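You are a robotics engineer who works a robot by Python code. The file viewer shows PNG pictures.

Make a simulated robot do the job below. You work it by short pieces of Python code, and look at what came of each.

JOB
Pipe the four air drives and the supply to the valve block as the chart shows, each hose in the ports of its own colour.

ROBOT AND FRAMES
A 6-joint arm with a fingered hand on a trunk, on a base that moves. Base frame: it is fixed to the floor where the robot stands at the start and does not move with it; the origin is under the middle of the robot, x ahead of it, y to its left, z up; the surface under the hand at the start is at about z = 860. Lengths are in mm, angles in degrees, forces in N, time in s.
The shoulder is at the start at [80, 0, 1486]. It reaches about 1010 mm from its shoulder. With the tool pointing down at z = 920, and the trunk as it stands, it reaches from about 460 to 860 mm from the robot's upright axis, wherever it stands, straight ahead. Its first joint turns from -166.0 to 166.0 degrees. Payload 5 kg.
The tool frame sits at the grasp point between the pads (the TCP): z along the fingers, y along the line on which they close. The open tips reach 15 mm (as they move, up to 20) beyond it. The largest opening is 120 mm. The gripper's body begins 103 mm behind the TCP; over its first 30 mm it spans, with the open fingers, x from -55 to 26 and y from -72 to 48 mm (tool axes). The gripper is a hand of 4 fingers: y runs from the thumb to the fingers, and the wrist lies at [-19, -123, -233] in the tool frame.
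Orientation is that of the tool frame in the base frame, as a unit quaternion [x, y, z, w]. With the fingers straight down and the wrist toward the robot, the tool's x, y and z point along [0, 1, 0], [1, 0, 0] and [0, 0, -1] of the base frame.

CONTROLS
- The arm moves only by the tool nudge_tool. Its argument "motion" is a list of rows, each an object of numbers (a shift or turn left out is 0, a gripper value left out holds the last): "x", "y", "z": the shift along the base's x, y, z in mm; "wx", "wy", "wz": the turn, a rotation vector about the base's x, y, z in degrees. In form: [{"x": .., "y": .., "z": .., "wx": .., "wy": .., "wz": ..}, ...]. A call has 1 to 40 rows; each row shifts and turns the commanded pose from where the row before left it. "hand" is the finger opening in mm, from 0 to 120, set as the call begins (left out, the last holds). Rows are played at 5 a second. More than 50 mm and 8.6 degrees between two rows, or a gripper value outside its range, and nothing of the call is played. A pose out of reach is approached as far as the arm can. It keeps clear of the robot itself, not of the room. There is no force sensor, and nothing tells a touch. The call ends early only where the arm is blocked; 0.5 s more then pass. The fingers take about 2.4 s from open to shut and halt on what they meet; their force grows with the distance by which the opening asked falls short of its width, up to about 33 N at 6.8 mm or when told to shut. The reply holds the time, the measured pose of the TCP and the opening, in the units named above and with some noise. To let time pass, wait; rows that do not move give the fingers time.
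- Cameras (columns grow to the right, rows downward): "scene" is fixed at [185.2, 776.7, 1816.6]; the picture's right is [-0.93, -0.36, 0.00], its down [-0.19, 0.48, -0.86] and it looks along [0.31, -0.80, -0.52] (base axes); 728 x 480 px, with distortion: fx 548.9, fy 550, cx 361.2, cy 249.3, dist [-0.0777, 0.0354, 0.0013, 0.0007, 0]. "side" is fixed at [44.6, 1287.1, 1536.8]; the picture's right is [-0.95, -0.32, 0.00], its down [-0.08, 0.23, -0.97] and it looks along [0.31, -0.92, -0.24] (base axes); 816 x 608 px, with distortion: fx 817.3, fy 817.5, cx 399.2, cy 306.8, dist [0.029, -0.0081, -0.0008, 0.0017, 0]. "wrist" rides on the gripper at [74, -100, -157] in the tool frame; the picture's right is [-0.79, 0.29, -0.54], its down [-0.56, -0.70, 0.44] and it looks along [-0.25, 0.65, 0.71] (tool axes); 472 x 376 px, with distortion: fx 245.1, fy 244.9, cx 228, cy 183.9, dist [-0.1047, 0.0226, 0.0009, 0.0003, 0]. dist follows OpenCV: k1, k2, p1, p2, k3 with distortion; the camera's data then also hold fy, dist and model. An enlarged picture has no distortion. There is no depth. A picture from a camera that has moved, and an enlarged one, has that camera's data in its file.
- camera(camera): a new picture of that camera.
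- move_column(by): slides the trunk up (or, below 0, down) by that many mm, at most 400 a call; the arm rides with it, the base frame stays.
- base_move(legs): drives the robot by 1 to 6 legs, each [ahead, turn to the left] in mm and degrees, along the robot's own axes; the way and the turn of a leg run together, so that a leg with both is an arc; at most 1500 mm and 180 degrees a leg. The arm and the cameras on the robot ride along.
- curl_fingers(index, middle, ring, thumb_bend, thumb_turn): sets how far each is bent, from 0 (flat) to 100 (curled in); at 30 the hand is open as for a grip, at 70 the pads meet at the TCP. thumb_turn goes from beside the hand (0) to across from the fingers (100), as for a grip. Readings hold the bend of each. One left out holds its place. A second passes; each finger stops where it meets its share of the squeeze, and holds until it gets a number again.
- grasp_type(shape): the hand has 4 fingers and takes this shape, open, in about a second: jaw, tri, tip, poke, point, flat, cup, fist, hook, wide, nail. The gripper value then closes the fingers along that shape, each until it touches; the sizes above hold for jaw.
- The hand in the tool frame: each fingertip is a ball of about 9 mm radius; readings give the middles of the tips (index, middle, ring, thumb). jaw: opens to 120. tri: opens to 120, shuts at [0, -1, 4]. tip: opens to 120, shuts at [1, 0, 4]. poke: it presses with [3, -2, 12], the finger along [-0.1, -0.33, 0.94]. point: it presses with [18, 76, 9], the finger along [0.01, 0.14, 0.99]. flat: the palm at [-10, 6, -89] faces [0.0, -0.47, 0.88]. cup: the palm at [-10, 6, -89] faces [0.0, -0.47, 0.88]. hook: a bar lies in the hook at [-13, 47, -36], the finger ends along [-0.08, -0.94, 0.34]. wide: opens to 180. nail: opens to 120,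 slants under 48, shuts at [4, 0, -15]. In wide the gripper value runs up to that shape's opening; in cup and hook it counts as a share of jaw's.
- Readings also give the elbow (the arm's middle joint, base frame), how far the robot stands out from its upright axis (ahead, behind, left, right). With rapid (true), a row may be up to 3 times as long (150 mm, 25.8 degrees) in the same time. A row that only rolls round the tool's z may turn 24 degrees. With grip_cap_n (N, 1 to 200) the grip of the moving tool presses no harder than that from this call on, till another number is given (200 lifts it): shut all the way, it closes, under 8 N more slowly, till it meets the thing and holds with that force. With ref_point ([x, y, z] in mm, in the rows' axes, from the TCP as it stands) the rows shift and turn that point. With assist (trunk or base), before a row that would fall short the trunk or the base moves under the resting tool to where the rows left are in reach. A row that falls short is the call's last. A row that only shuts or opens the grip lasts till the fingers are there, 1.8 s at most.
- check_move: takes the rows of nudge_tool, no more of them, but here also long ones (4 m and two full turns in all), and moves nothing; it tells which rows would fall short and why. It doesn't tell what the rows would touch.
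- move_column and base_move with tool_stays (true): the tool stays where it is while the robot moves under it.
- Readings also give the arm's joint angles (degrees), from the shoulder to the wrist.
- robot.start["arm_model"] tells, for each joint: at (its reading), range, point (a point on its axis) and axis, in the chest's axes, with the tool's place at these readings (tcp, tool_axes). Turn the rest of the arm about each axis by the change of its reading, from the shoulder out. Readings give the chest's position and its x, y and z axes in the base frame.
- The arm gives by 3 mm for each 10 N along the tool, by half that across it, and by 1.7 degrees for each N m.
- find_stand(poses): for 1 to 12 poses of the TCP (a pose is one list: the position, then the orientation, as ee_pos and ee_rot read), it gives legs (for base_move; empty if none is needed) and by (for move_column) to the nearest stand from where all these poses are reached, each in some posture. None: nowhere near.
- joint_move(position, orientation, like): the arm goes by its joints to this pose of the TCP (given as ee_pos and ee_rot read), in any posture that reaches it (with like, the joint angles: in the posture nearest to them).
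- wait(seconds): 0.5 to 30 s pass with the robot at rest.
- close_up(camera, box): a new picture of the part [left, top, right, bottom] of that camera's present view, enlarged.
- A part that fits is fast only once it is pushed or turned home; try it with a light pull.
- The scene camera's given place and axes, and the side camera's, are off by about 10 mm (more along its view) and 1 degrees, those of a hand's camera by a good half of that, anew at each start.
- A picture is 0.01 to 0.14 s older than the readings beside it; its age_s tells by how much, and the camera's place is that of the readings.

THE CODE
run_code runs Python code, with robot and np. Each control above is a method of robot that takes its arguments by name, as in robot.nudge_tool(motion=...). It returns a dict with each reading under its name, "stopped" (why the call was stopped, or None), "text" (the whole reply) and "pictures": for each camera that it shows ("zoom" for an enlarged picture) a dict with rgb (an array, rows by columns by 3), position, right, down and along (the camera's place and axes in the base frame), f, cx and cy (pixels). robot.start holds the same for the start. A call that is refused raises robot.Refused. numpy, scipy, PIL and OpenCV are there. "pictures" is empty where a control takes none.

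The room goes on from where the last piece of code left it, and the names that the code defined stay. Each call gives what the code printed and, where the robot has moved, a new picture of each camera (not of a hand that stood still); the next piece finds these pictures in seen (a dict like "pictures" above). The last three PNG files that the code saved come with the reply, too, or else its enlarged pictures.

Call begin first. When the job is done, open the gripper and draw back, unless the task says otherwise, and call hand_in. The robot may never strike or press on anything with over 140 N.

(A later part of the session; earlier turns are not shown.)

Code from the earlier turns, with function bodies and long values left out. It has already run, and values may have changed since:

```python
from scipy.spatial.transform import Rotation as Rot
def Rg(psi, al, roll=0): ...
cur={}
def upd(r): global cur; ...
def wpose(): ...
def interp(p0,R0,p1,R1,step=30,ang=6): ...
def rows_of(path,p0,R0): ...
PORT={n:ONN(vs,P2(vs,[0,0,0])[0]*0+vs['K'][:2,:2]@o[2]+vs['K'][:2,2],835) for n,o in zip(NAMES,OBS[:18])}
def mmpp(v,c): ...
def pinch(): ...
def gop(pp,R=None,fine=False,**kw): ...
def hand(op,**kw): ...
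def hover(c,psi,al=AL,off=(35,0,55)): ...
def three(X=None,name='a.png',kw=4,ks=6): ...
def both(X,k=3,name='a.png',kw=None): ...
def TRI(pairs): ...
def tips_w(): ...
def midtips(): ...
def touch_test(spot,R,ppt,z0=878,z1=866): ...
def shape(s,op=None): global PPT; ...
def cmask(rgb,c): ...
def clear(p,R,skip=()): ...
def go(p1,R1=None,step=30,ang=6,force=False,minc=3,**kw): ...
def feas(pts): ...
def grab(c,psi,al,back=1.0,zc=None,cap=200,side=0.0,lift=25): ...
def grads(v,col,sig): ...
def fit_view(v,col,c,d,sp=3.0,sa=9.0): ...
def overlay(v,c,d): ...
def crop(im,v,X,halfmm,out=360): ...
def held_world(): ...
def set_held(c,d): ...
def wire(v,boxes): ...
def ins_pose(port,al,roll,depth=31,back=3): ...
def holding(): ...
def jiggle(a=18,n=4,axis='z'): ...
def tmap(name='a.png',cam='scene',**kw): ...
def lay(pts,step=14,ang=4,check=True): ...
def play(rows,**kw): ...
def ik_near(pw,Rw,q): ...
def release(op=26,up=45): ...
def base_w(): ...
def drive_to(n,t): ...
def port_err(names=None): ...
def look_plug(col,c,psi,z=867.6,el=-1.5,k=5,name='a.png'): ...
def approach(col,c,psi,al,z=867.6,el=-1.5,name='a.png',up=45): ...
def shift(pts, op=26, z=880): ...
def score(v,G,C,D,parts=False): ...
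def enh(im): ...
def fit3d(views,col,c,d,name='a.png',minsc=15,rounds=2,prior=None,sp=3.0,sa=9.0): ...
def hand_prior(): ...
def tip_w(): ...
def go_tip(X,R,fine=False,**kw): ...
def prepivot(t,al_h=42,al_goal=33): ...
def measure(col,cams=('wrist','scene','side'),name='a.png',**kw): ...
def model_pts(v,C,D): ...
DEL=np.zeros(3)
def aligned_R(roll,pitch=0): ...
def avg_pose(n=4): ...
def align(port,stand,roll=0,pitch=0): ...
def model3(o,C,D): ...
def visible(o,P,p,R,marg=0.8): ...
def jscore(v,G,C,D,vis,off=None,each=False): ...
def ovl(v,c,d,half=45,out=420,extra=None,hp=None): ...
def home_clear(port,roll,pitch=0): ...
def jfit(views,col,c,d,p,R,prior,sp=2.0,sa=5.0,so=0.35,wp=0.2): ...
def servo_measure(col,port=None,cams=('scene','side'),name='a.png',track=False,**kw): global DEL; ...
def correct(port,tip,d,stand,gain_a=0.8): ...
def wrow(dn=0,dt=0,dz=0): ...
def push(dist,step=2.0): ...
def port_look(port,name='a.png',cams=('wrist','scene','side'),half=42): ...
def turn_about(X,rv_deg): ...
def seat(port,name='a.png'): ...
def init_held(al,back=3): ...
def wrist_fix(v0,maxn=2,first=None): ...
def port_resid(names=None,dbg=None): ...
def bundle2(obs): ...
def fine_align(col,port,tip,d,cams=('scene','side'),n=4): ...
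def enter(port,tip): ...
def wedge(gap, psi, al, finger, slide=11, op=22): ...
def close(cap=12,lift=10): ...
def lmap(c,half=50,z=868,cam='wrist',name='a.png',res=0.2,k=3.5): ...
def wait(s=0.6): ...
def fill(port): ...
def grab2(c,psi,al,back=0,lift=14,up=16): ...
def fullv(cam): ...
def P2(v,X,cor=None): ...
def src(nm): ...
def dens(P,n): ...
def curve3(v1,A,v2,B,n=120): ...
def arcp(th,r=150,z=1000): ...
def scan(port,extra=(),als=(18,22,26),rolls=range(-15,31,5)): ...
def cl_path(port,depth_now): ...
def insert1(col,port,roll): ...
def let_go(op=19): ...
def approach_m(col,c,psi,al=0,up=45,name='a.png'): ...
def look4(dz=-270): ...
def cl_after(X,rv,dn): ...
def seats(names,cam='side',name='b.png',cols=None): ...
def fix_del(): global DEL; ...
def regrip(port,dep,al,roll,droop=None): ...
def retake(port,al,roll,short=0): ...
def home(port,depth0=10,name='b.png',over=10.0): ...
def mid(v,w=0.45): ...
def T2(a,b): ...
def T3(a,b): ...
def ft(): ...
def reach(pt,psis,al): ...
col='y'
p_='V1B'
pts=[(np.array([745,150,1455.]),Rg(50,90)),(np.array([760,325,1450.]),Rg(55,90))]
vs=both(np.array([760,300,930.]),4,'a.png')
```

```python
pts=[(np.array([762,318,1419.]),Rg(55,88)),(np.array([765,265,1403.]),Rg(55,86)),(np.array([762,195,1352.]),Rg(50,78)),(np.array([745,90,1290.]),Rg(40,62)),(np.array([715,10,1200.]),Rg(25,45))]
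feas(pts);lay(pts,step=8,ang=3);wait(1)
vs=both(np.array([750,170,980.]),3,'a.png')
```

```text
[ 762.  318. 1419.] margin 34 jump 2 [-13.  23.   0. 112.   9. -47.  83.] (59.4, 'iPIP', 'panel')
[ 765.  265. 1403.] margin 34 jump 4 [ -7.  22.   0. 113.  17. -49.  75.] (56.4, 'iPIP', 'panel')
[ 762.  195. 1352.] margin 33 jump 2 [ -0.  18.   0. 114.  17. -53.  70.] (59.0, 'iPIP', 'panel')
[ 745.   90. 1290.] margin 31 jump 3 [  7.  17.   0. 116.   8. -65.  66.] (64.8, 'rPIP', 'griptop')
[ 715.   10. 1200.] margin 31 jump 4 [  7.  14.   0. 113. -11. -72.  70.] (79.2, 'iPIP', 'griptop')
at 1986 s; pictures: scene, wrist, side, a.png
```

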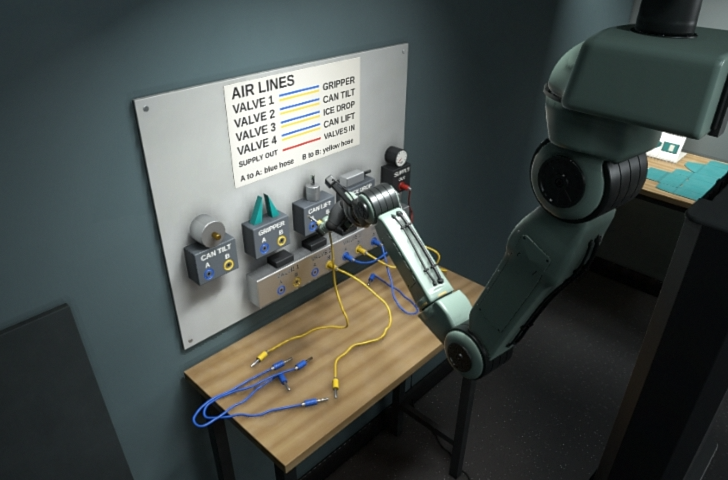

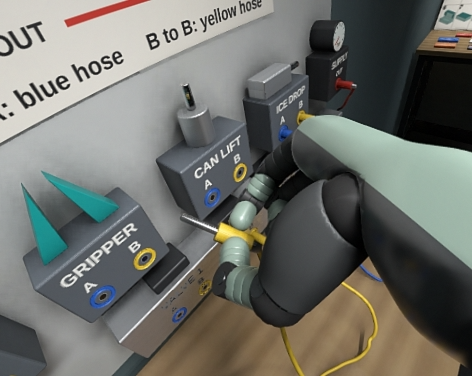

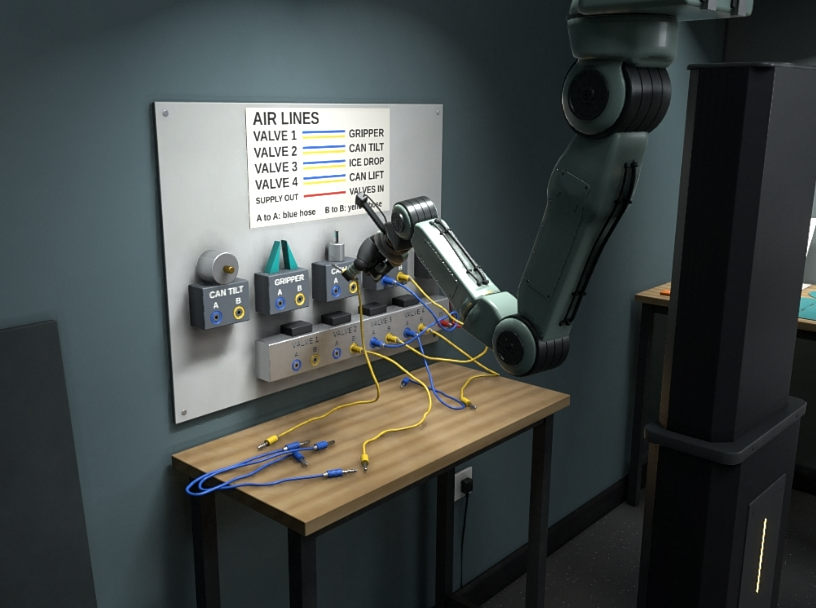

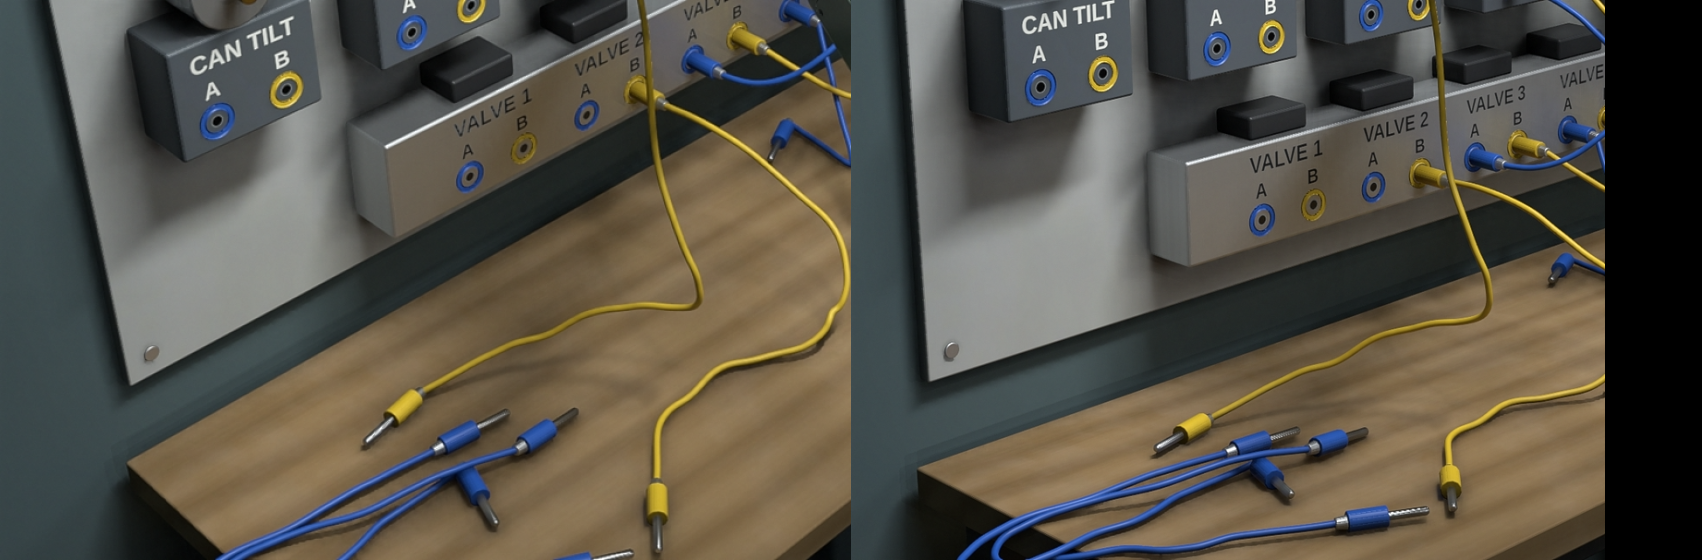

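```python
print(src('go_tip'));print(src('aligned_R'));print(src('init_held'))
lay([(np.array([700,15,1090.]),Rg(15,30))],step=12)
go_tip(PORT[p_]+[-36,0,0],Rg(8,22,-5));wait(0.7)
tip,d,vv=servo_measure(col,p_,sp=2.5,sa=6)
print([(r,home_clear(p_,r)) for r in (-18,-15,-12,0)])
```

```text
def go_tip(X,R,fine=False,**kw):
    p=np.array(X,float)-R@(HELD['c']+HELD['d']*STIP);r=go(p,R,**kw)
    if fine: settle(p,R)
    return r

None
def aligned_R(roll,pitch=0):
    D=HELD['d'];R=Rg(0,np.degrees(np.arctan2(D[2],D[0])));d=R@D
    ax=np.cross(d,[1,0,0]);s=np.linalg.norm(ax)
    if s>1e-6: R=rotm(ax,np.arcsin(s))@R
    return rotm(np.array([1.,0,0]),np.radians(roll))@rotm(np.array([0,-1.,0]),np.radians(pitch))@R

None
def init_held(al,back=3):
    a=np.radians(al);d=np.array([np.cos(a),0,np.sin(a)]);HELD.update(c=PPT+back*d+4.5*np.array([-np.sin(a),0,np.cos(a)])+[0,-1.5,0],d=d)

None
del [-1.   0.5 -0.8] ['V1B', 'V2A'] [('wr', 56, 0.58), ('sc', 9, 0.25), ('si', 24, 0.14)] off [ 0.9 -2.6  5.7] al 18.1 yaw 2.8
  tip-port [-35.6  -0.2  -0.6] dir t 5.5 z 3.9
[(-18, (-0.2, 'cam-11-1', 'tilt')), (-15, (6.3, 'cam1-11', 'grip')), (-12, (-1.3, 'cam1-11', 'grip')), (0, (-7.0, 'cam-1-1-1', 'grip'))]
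at 1991 s; pictures: scene, wrist, side, a.png
```

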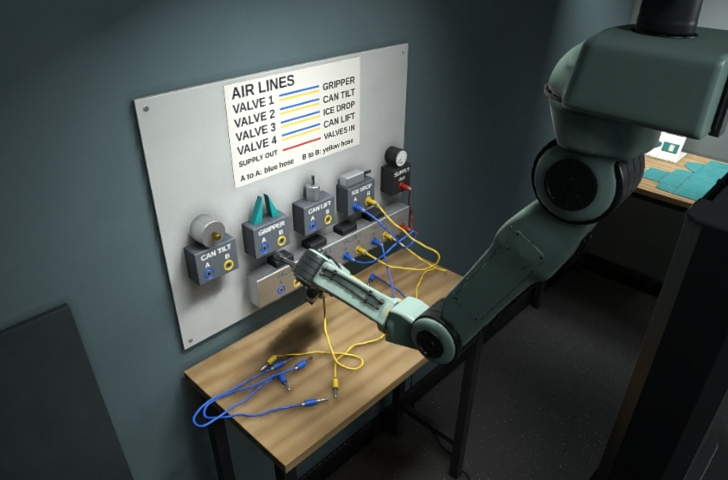

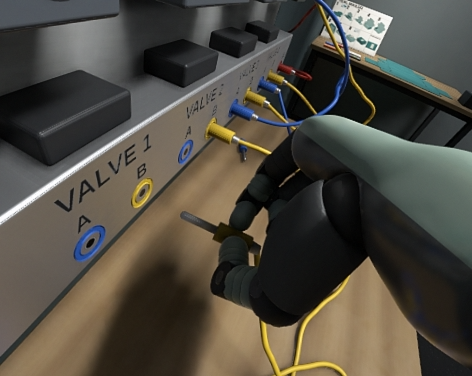

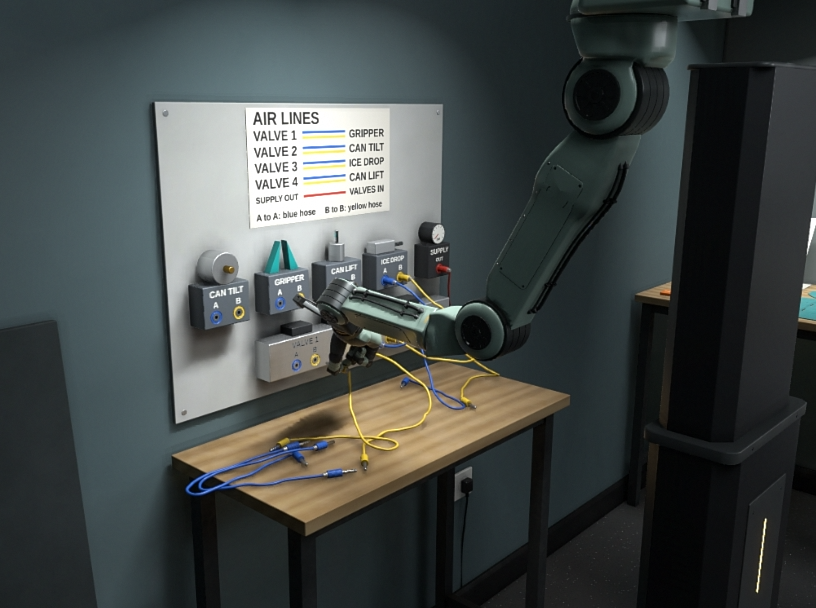

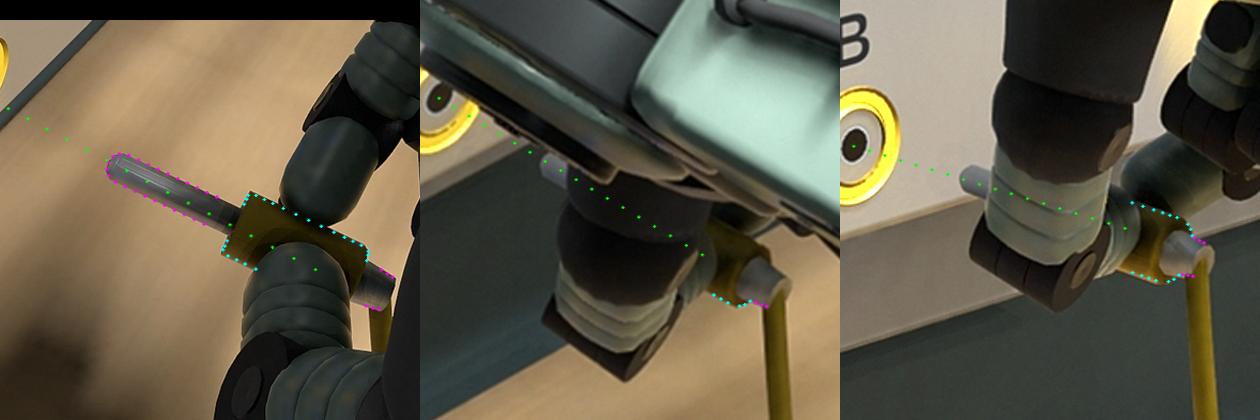

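```python
def insert2(col,port,roll,pitch=0,tol=1.2,cams=('scene','side')):
    align(port,14,roll,pitch)
    tip,d,vv=servo_measure(col,port,track=True,sa=2,sp=1.5,cams=cams)
    tgt_d=np.array([np.cos(np.radians(pitch)),0,np.sin(np.radians(pitch))])
    ok=False
    for i in range(7):
        p,R=wpose();ang=np.degrees(np.linalg.norm(np.cross(d,tgt_d)))
        st=7 if i==0 else 5
        if i==0 or ang>2.5:
            Q=Rot.from_rotvec(np.cross(d,tgt_d)*0.7).as_matrix();tgt=PORT[port]+[-st,0,0];p1=tgt-DEL-Q@(tip-DEL-p)
            play(rows_of(interp(p,R,p1,Q@R,4,2),p,R)+[{}])
        else:
            e=(PORT[port]+[-st,0,0]-tip)*[1,0.85,0.85];play([wrow(*e),{}])
        wait(0.6)
        tip,d,vv=servo_measure(col,port,track=True,cams=cams);e=tip-PORT[port]
        if i>0 and np.hypot(e[1],e[2])<(0.9 if i<3 else tol) and np.degrees(np.linalg.norm(np.cross(d,tgt_d)))<2.8: ok=True;break
    cl=cl_path(port,-(PORT[port]-tip)[0]);print(ok,cur['opening'],cl)
    if ok and cl[0][1][0]>1.5:
        st=(PORT[port]-tip)[0];m=push(st+10);dep=m[0]-st;print('depth',dep);port_look(port,'b.png');return dep
    return None
dep=insert2(col,p_,-15)
```

```text
del [-0.1 -0.8  0.6] ['V1A', 'V2A'] [('wr', 55, 0.54), ('sc', 11, 0.36), ('si', 32, 0.13)] off [ 0.4 -3.7  7. ] al 18.4 yaw 2.4
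  tip-port [-14.   -0.4  -0.9] dir t 0.3 z -0.5
del [0.1 0.3 0.1] ['V1A', 'V2A'] [('wr', 55, 0.53), ('sc', 8, 0.21), ('si', 34, 0.12)] off [ 0.5 -2.7  6.3] al 18.2 yaw 3.2
  tip-port [-7.4  0.3  0.8] dir t -0.4 z 0.7
del [-0.7  0.5 -0.2] ['V1A', 'V2A'] [('wr', 55, 0.52), ('sc', 8, 0.28), ('si', 33, 0.11)] off [ 1.  -3.2  6.5] al 18.7 yaw 2.4
  tip-port [-5.   0.6 -0.5] dir t 0.2 z -0.0
True 6.0 [(10, (12.9, 'cam-1-11', 'grip')), (20, (7.7, 'cam-11-1', 'tilt')), (30, (6.2, 'cam-11-1', 'tilt')), (33, (6.2, 'cam-11-1', 'tilt'))]
push 14.99441491613095 moved [15.8 -0.1  1. ] rot [0. 0. 0.] 5.8 [5.2, 10.4, -14.7] [2.2, -16.2, -15.8]
depth 10.803947351556872
at 2000 s; pictures: scene, wrist, side, a.png, b.png
```

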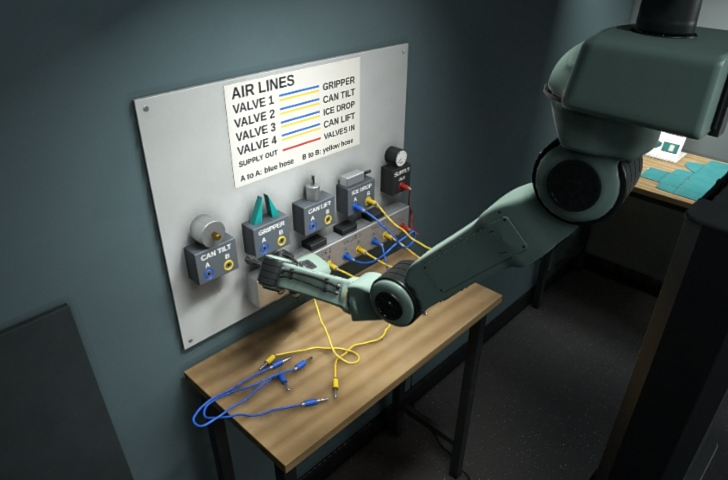

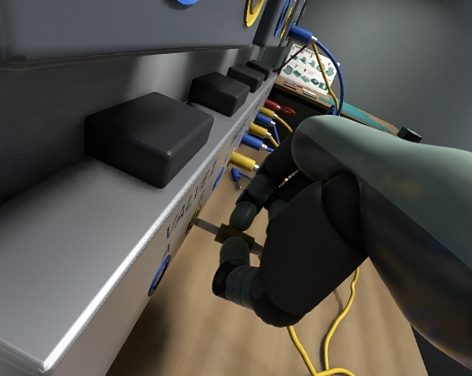

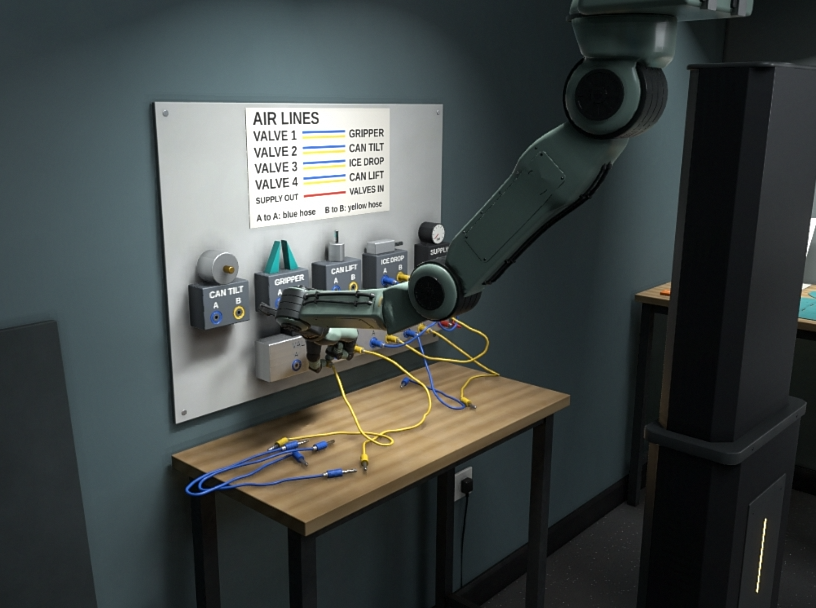

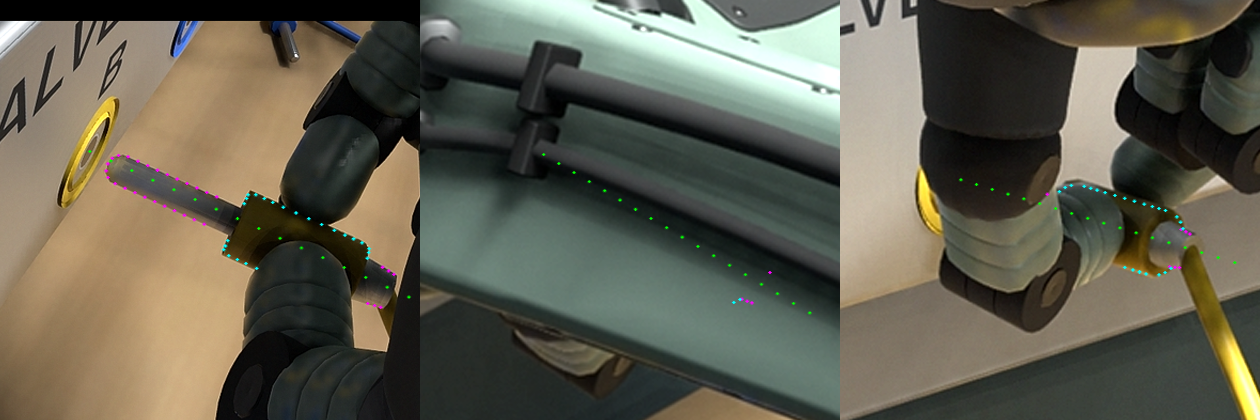

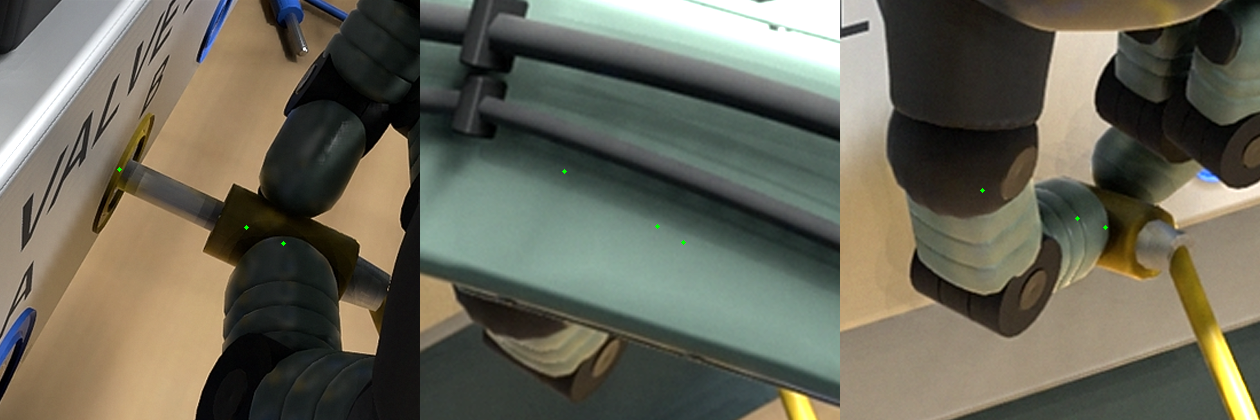

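```python
dep+=push(5)[0]
regrip(p_,dep,32,-6)
```

```text
push 5 moved [ 3.7  1.3 -0.6] rot [-0.   0.   0.1] 4.9 [5.2, 10.4, -14.7] [2.2, -16.2, -15.8]
opening 19.7 [4.0, 17.8, -14.9] [2.8, -19.8, -15.9]
closed 6.3 [4.6, 12.0, -14.5] [2.8, -14.7, -16.4]
[(10, (35.1, 'cam-1-11', 'grip')), (20, (25.1, 'cam-1-11', 'grip')), (30, (15.1, 'cam-1-11', 'grip')), (33, (12.1, 'cam-1-11', 'grip'))]
at 2012 s; pictures: scene, wrist, side, a.png
```

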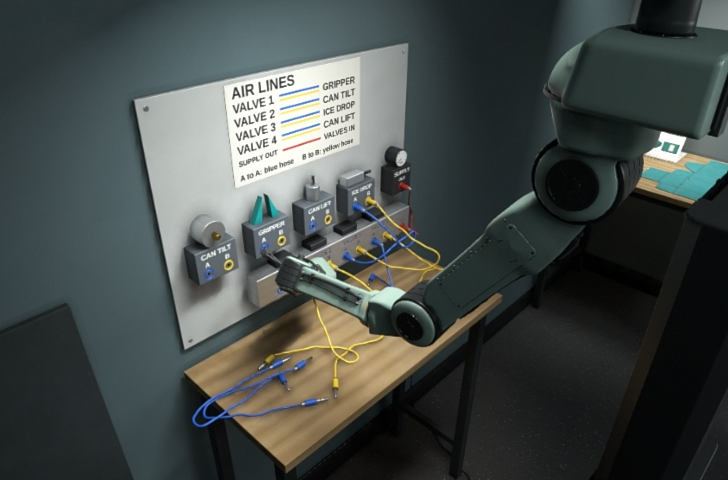

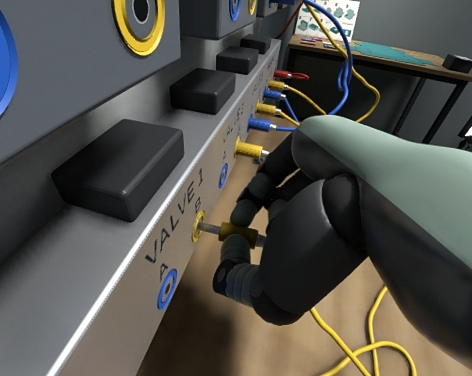

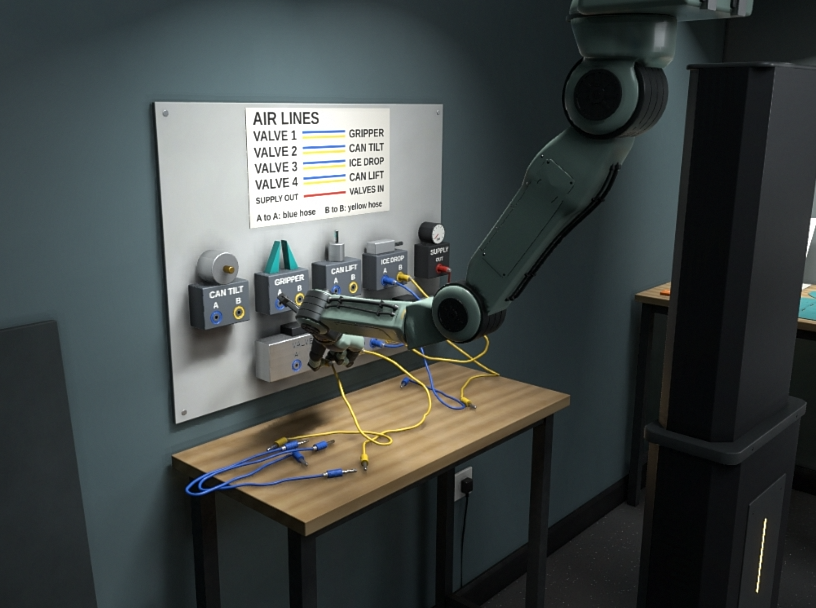

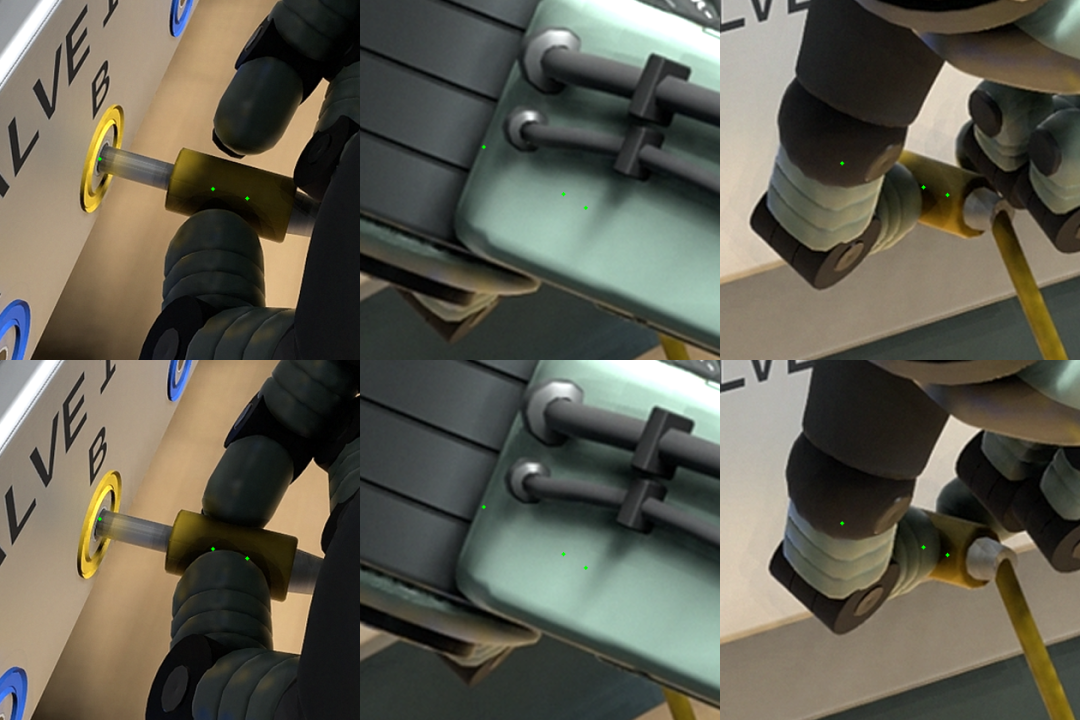

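```python
home(p_,11.5)
```

```text
push 11.1 moved [ 8.3  0.  -0.2] rot [-0.1 -0.1 -0. ] 6.5 [4.6, 12.0, -14.5] [0.6, -14.5, -17.8]
push 7.4 moved [ 5.8  1.  -1.2] rot [0. 0. 0.] 6.6 [4.6, 12.0, -14.5] [2.3, -15.5, -17.3]
push 4.0 moved [3.3 0.2 0.4] rot [0. 0. 0.] 6.6 [4.6, 12.0, -14.5] [2.3, -15.5, -17.3]
push 3.0 moved [ 2.5 -2.3 -0.1] rot [0. 0. 0.] 6.4 [4.6, 12.0, -14.5] [2.3, -15.5, -17.3]
push 3.0 moved [ 0.1 -0.1  0. ] rot [0. 0. 0.] 6.9 [4.6, 12.0, -14.5] [2.3, -15.5, -17.3]
travel 20.0 lag 8.5
push -11.950753016736371 moved [-2.4  3.1  0.7] rot [0.1 0.1 0.1] 5.8 [4.6, 12.0, -14.5] [5.1, -15.0, -16.1]
push 2.0 moved [0.1 0.  0. ] rot [-0.  -0.1  0.1] 5.8 [4.6, 12.0, -14.5] [5.1, -15.0, -16.1]
at 2022 s; pictures: scene, wrist, side, b.png
```

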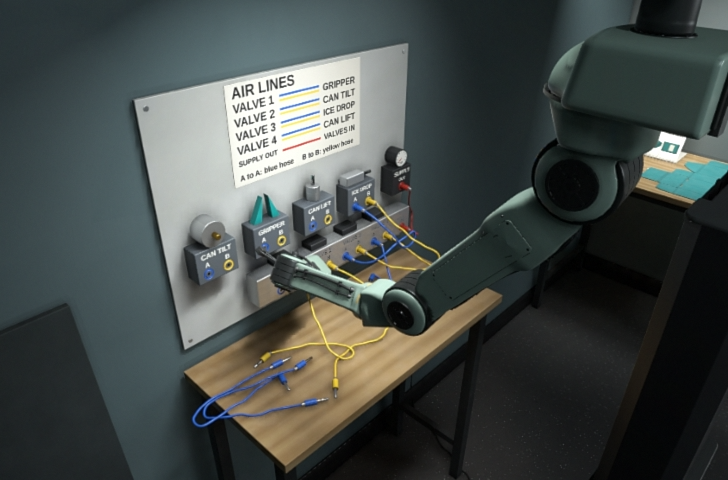

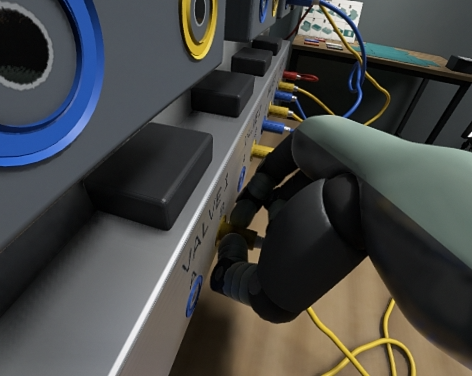

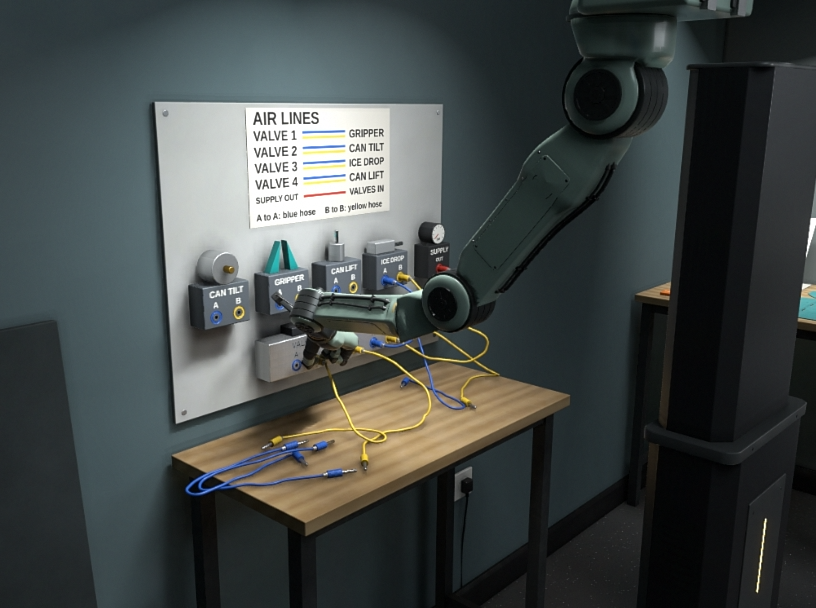

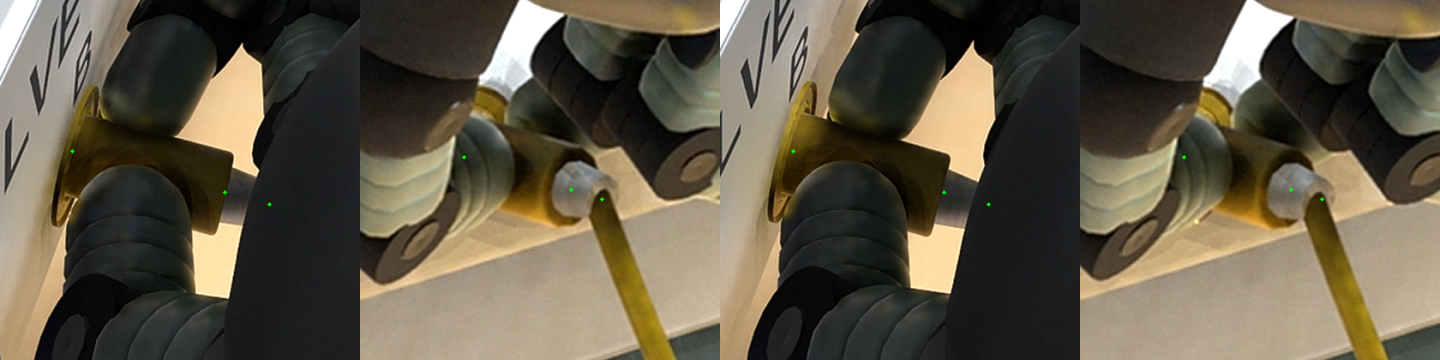

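```python
let_go();fill(p_)
lay([(np.array([640,20,1080.]),Rg(20,25)),(np.array([590,-60,1100.]),Rg(40,20))],step=20,ang=6)
seats(['V1B','V2B'],'side','b.png')
tmap(c=(660,160),half=(300,200),res=0.55)
```

```text
opening 19.8 [4.2, 19.2, -13.7] [3.1, -20.8, -15.6]
at 2030 s; pictures: scene, wrist, side, b.png, a.png
```

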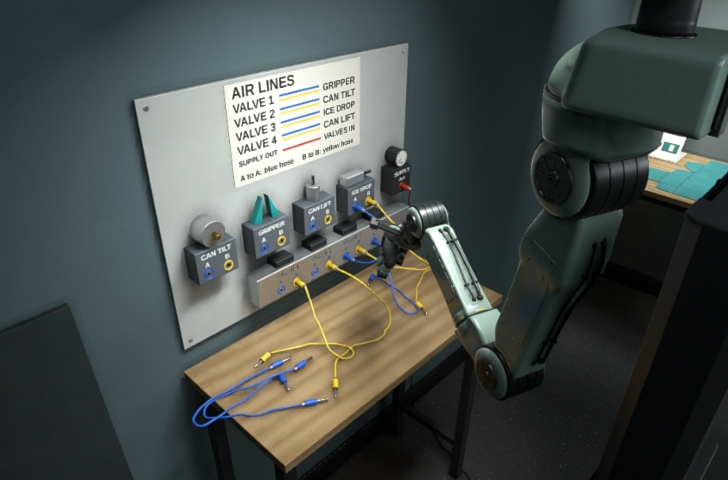

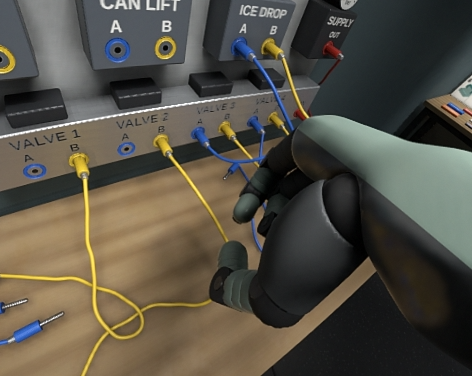

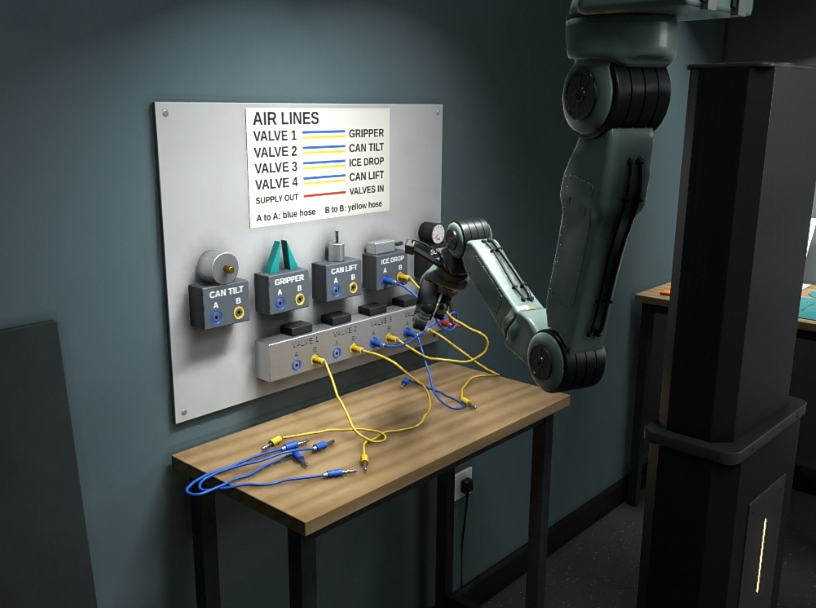

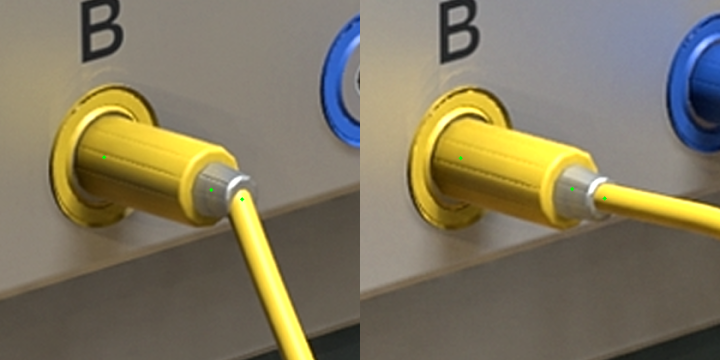

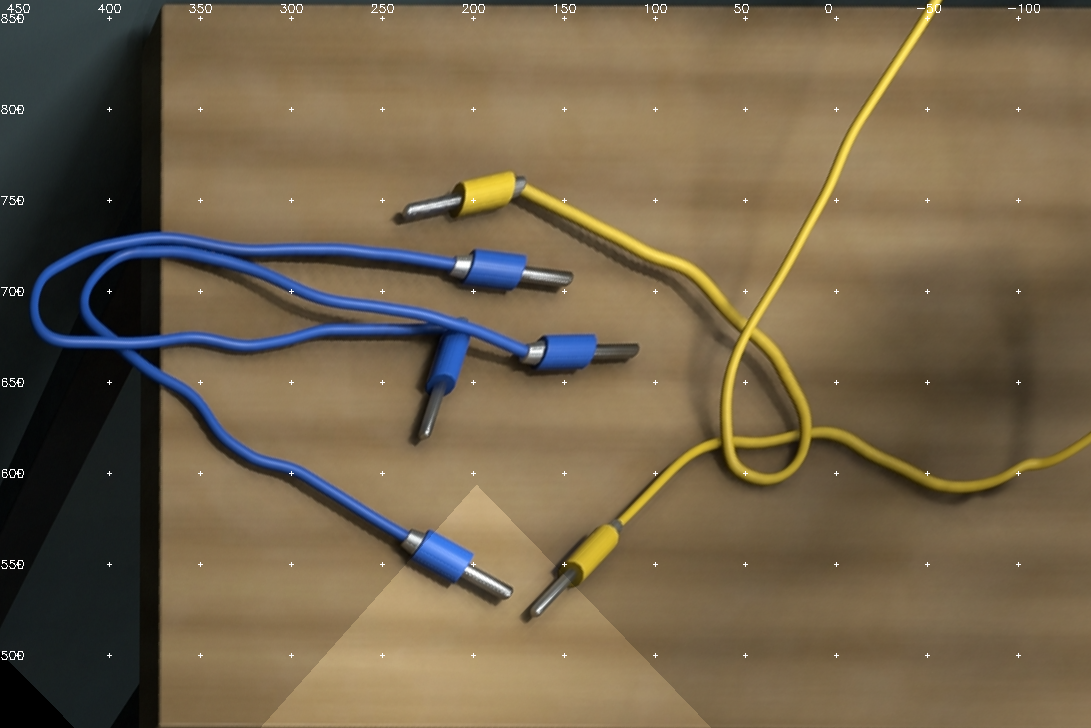

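```python
shape('tip',24)
lay([(np.array([600,150,990.]),Rg(10,10))],step=22,ang=6)
R=Rg(-17,5);lay([(np.array([622,222,915.]),R)],step=16,ang=6);wait(0.5)
im=lmap((660,200),60,res=0.16,k=2.8,name='b.png')
c,psi=look_plug('b',[660,212],163)
```

```text
opening 22.6 [0.3, 20.7, 4.8] [0.1, -22.2, 4.3]
plug [662.  213.4 867.6 161.6  -1.5] err 0.33
at 2040 s; pictures: scene, wrist, side, b.png, a.png
```

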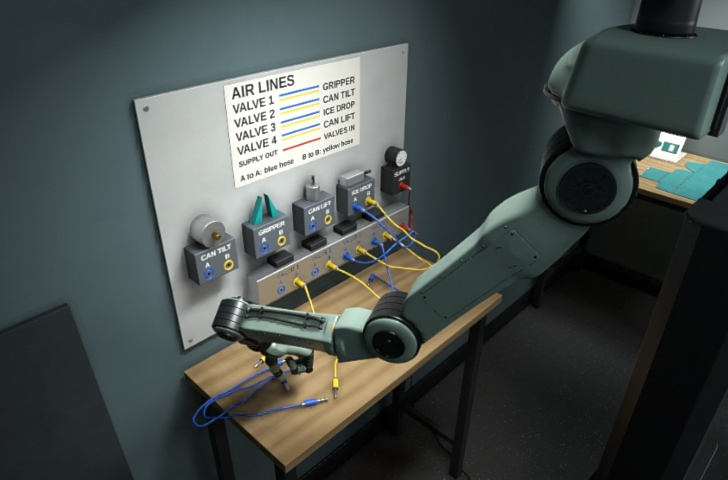

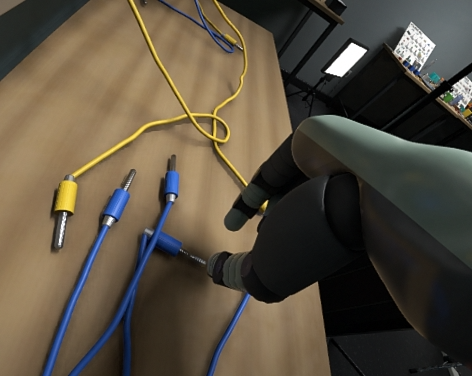

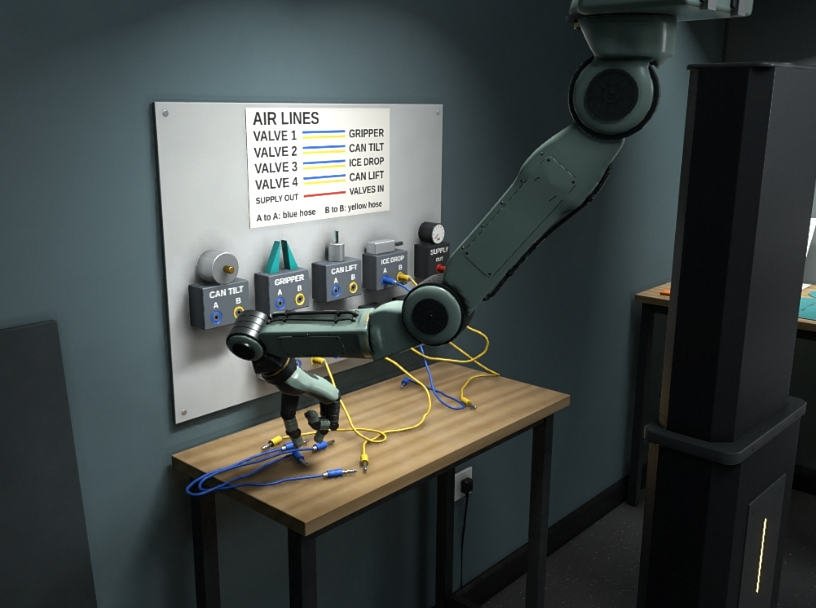

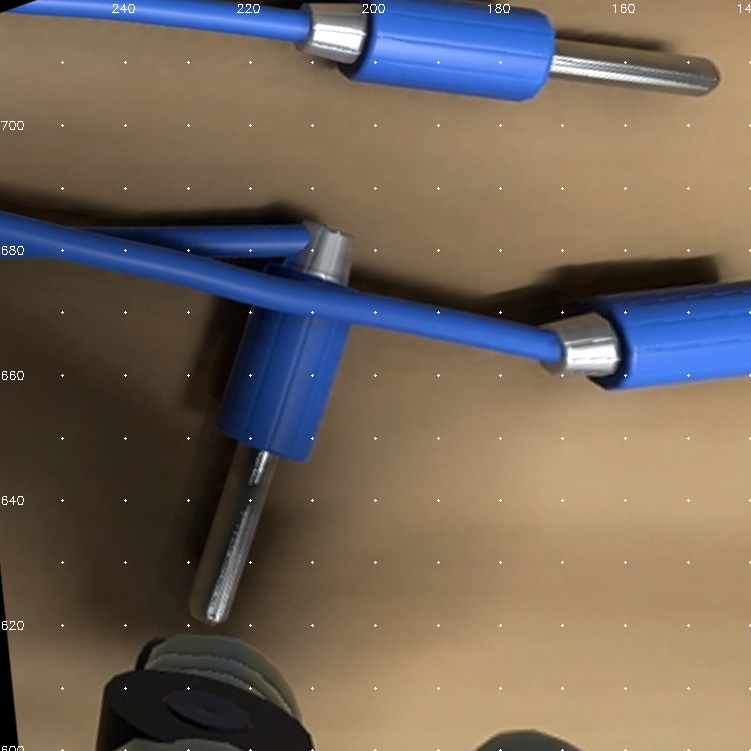

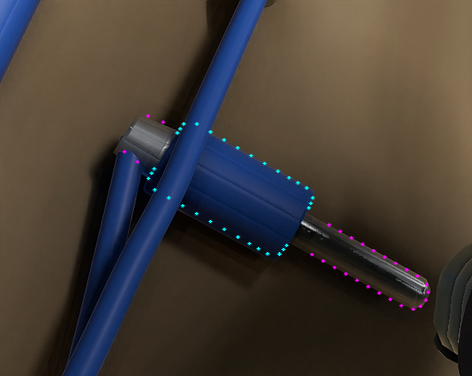

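```python
hand(22,grip_cap_n=200)
grab(c,psi-180,5,back=5,cap=10,lift=0,zc=870.8)
pts=[(np.array([655,215,884.]),Rg(-12,-10)),(np.array([640,217,890.]),Rg(-5,-14)),(np.array([615,215,890.]),Rg(0,-10))]
feas(pts)
if ft()>24: lay(pts,step=5,ang=3);wait(0.5);print(ft())
vs=both(np.array([650,210,880.]),6,'a.png')
```

```text
opening 22.7 [0.3, 20.7, 4.8] [0.6, -21.0, 4.2]
Traceback (most recent call last):
  File "code278", line 3, in <module>
    grab(c,psi-180,5,back=5,cap=10,lift=0,zc=870.8)
    ~~~~^^^^^^^^^^^^^^^^^^^^^^^^^^^^^^^^^^^^^^^^^^^
  File "code30", line 6, in grab
    gop(g+[0,0,6],R,step=9);settle(g+[0,0,6]-R@PPT,R,n=2)
    ~~~^^^^^^^^^^^^^^^^^^^^
  File "code17", line 15, in gop
    r=go(p,R,**kw)
  File "code29", line 24, in go
    if (mm<0.2 or jm>30) and not force: raise Exception('path infeasible margin %.1f jump %.1f'%(mm,jm))
                                        ^^^^^^^^^^^^^^^^^^^^^^^^^^^^^^^^^^^^^^^^^^^^^^^^^^^^^^^^^^^^^^^^
Exception: path infeasible margin -99.0 jump 999.0
at 2043 s; pictures: scene, wrist, side
```

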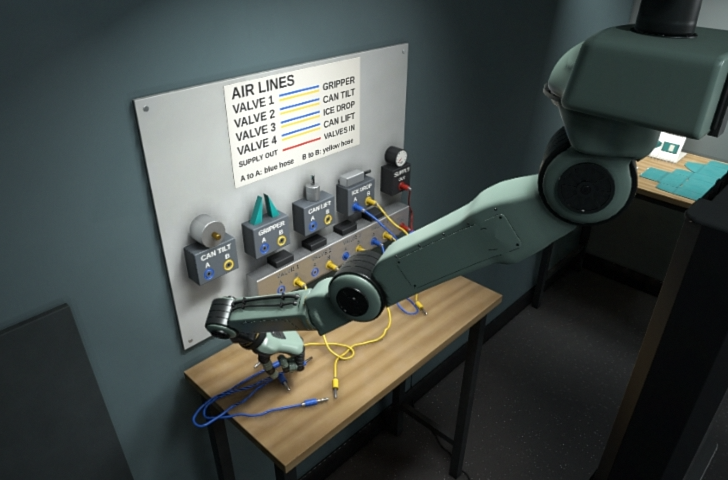

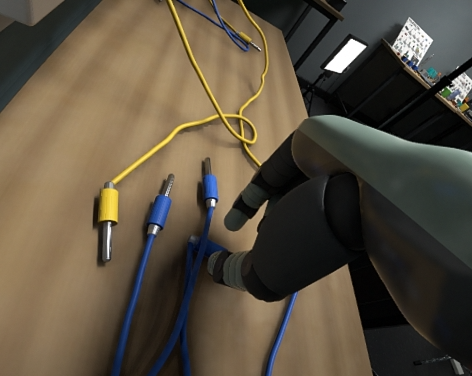

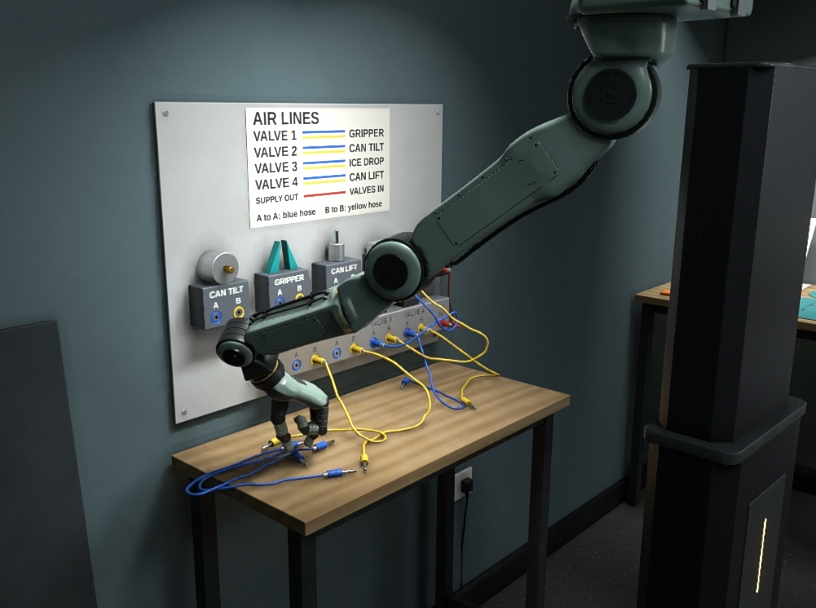

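```python
upd(robot.move_column(by=-60,tool_stays=True))
c,psi=np.array([662,213.4,867.6]),161.6
grab(c,psi-180,5,back=5,cap=10,lift=0,zc=870.8)
pts=[(np.array([655,215,884.]),Rg(-12,-8)),(np.array([640,217,890.]),Rg(-2,-12)),(np.array([615,215,890.]),Rg(8,-8))]
feas(pts)
if ft()>24: lay(pts,step=5,ang=3);wait(0.5);print(ft())
vs=both(np.array([650,210,880.]),6,'a.png')
```

```text
down [ 0.3 -2.5  1.2]
closed 11.1 [1.9, 13.0, 5.4] [-0.6, -15.2, 2.6]
[655. 215. 884.] margin 13 jump 6 [ -21.   47.    0.   28.  -28. -101.  120.] (53.6, 'rPIP', 'table')
[640. 217. 890.] margin 9 jump 7 [ -22.   41.    0.   41.  -31. -106.  106.] (69.6, 'iPIP', 'table')
[615. 215. 890.] margin 8 jump 13 [ -24.   29.    0.   63.  -35. -107.   96.] (72.4, 'iPIP', 'table')
26.9
at 2056 s; pictures: scene, wrist, side, a.png
```

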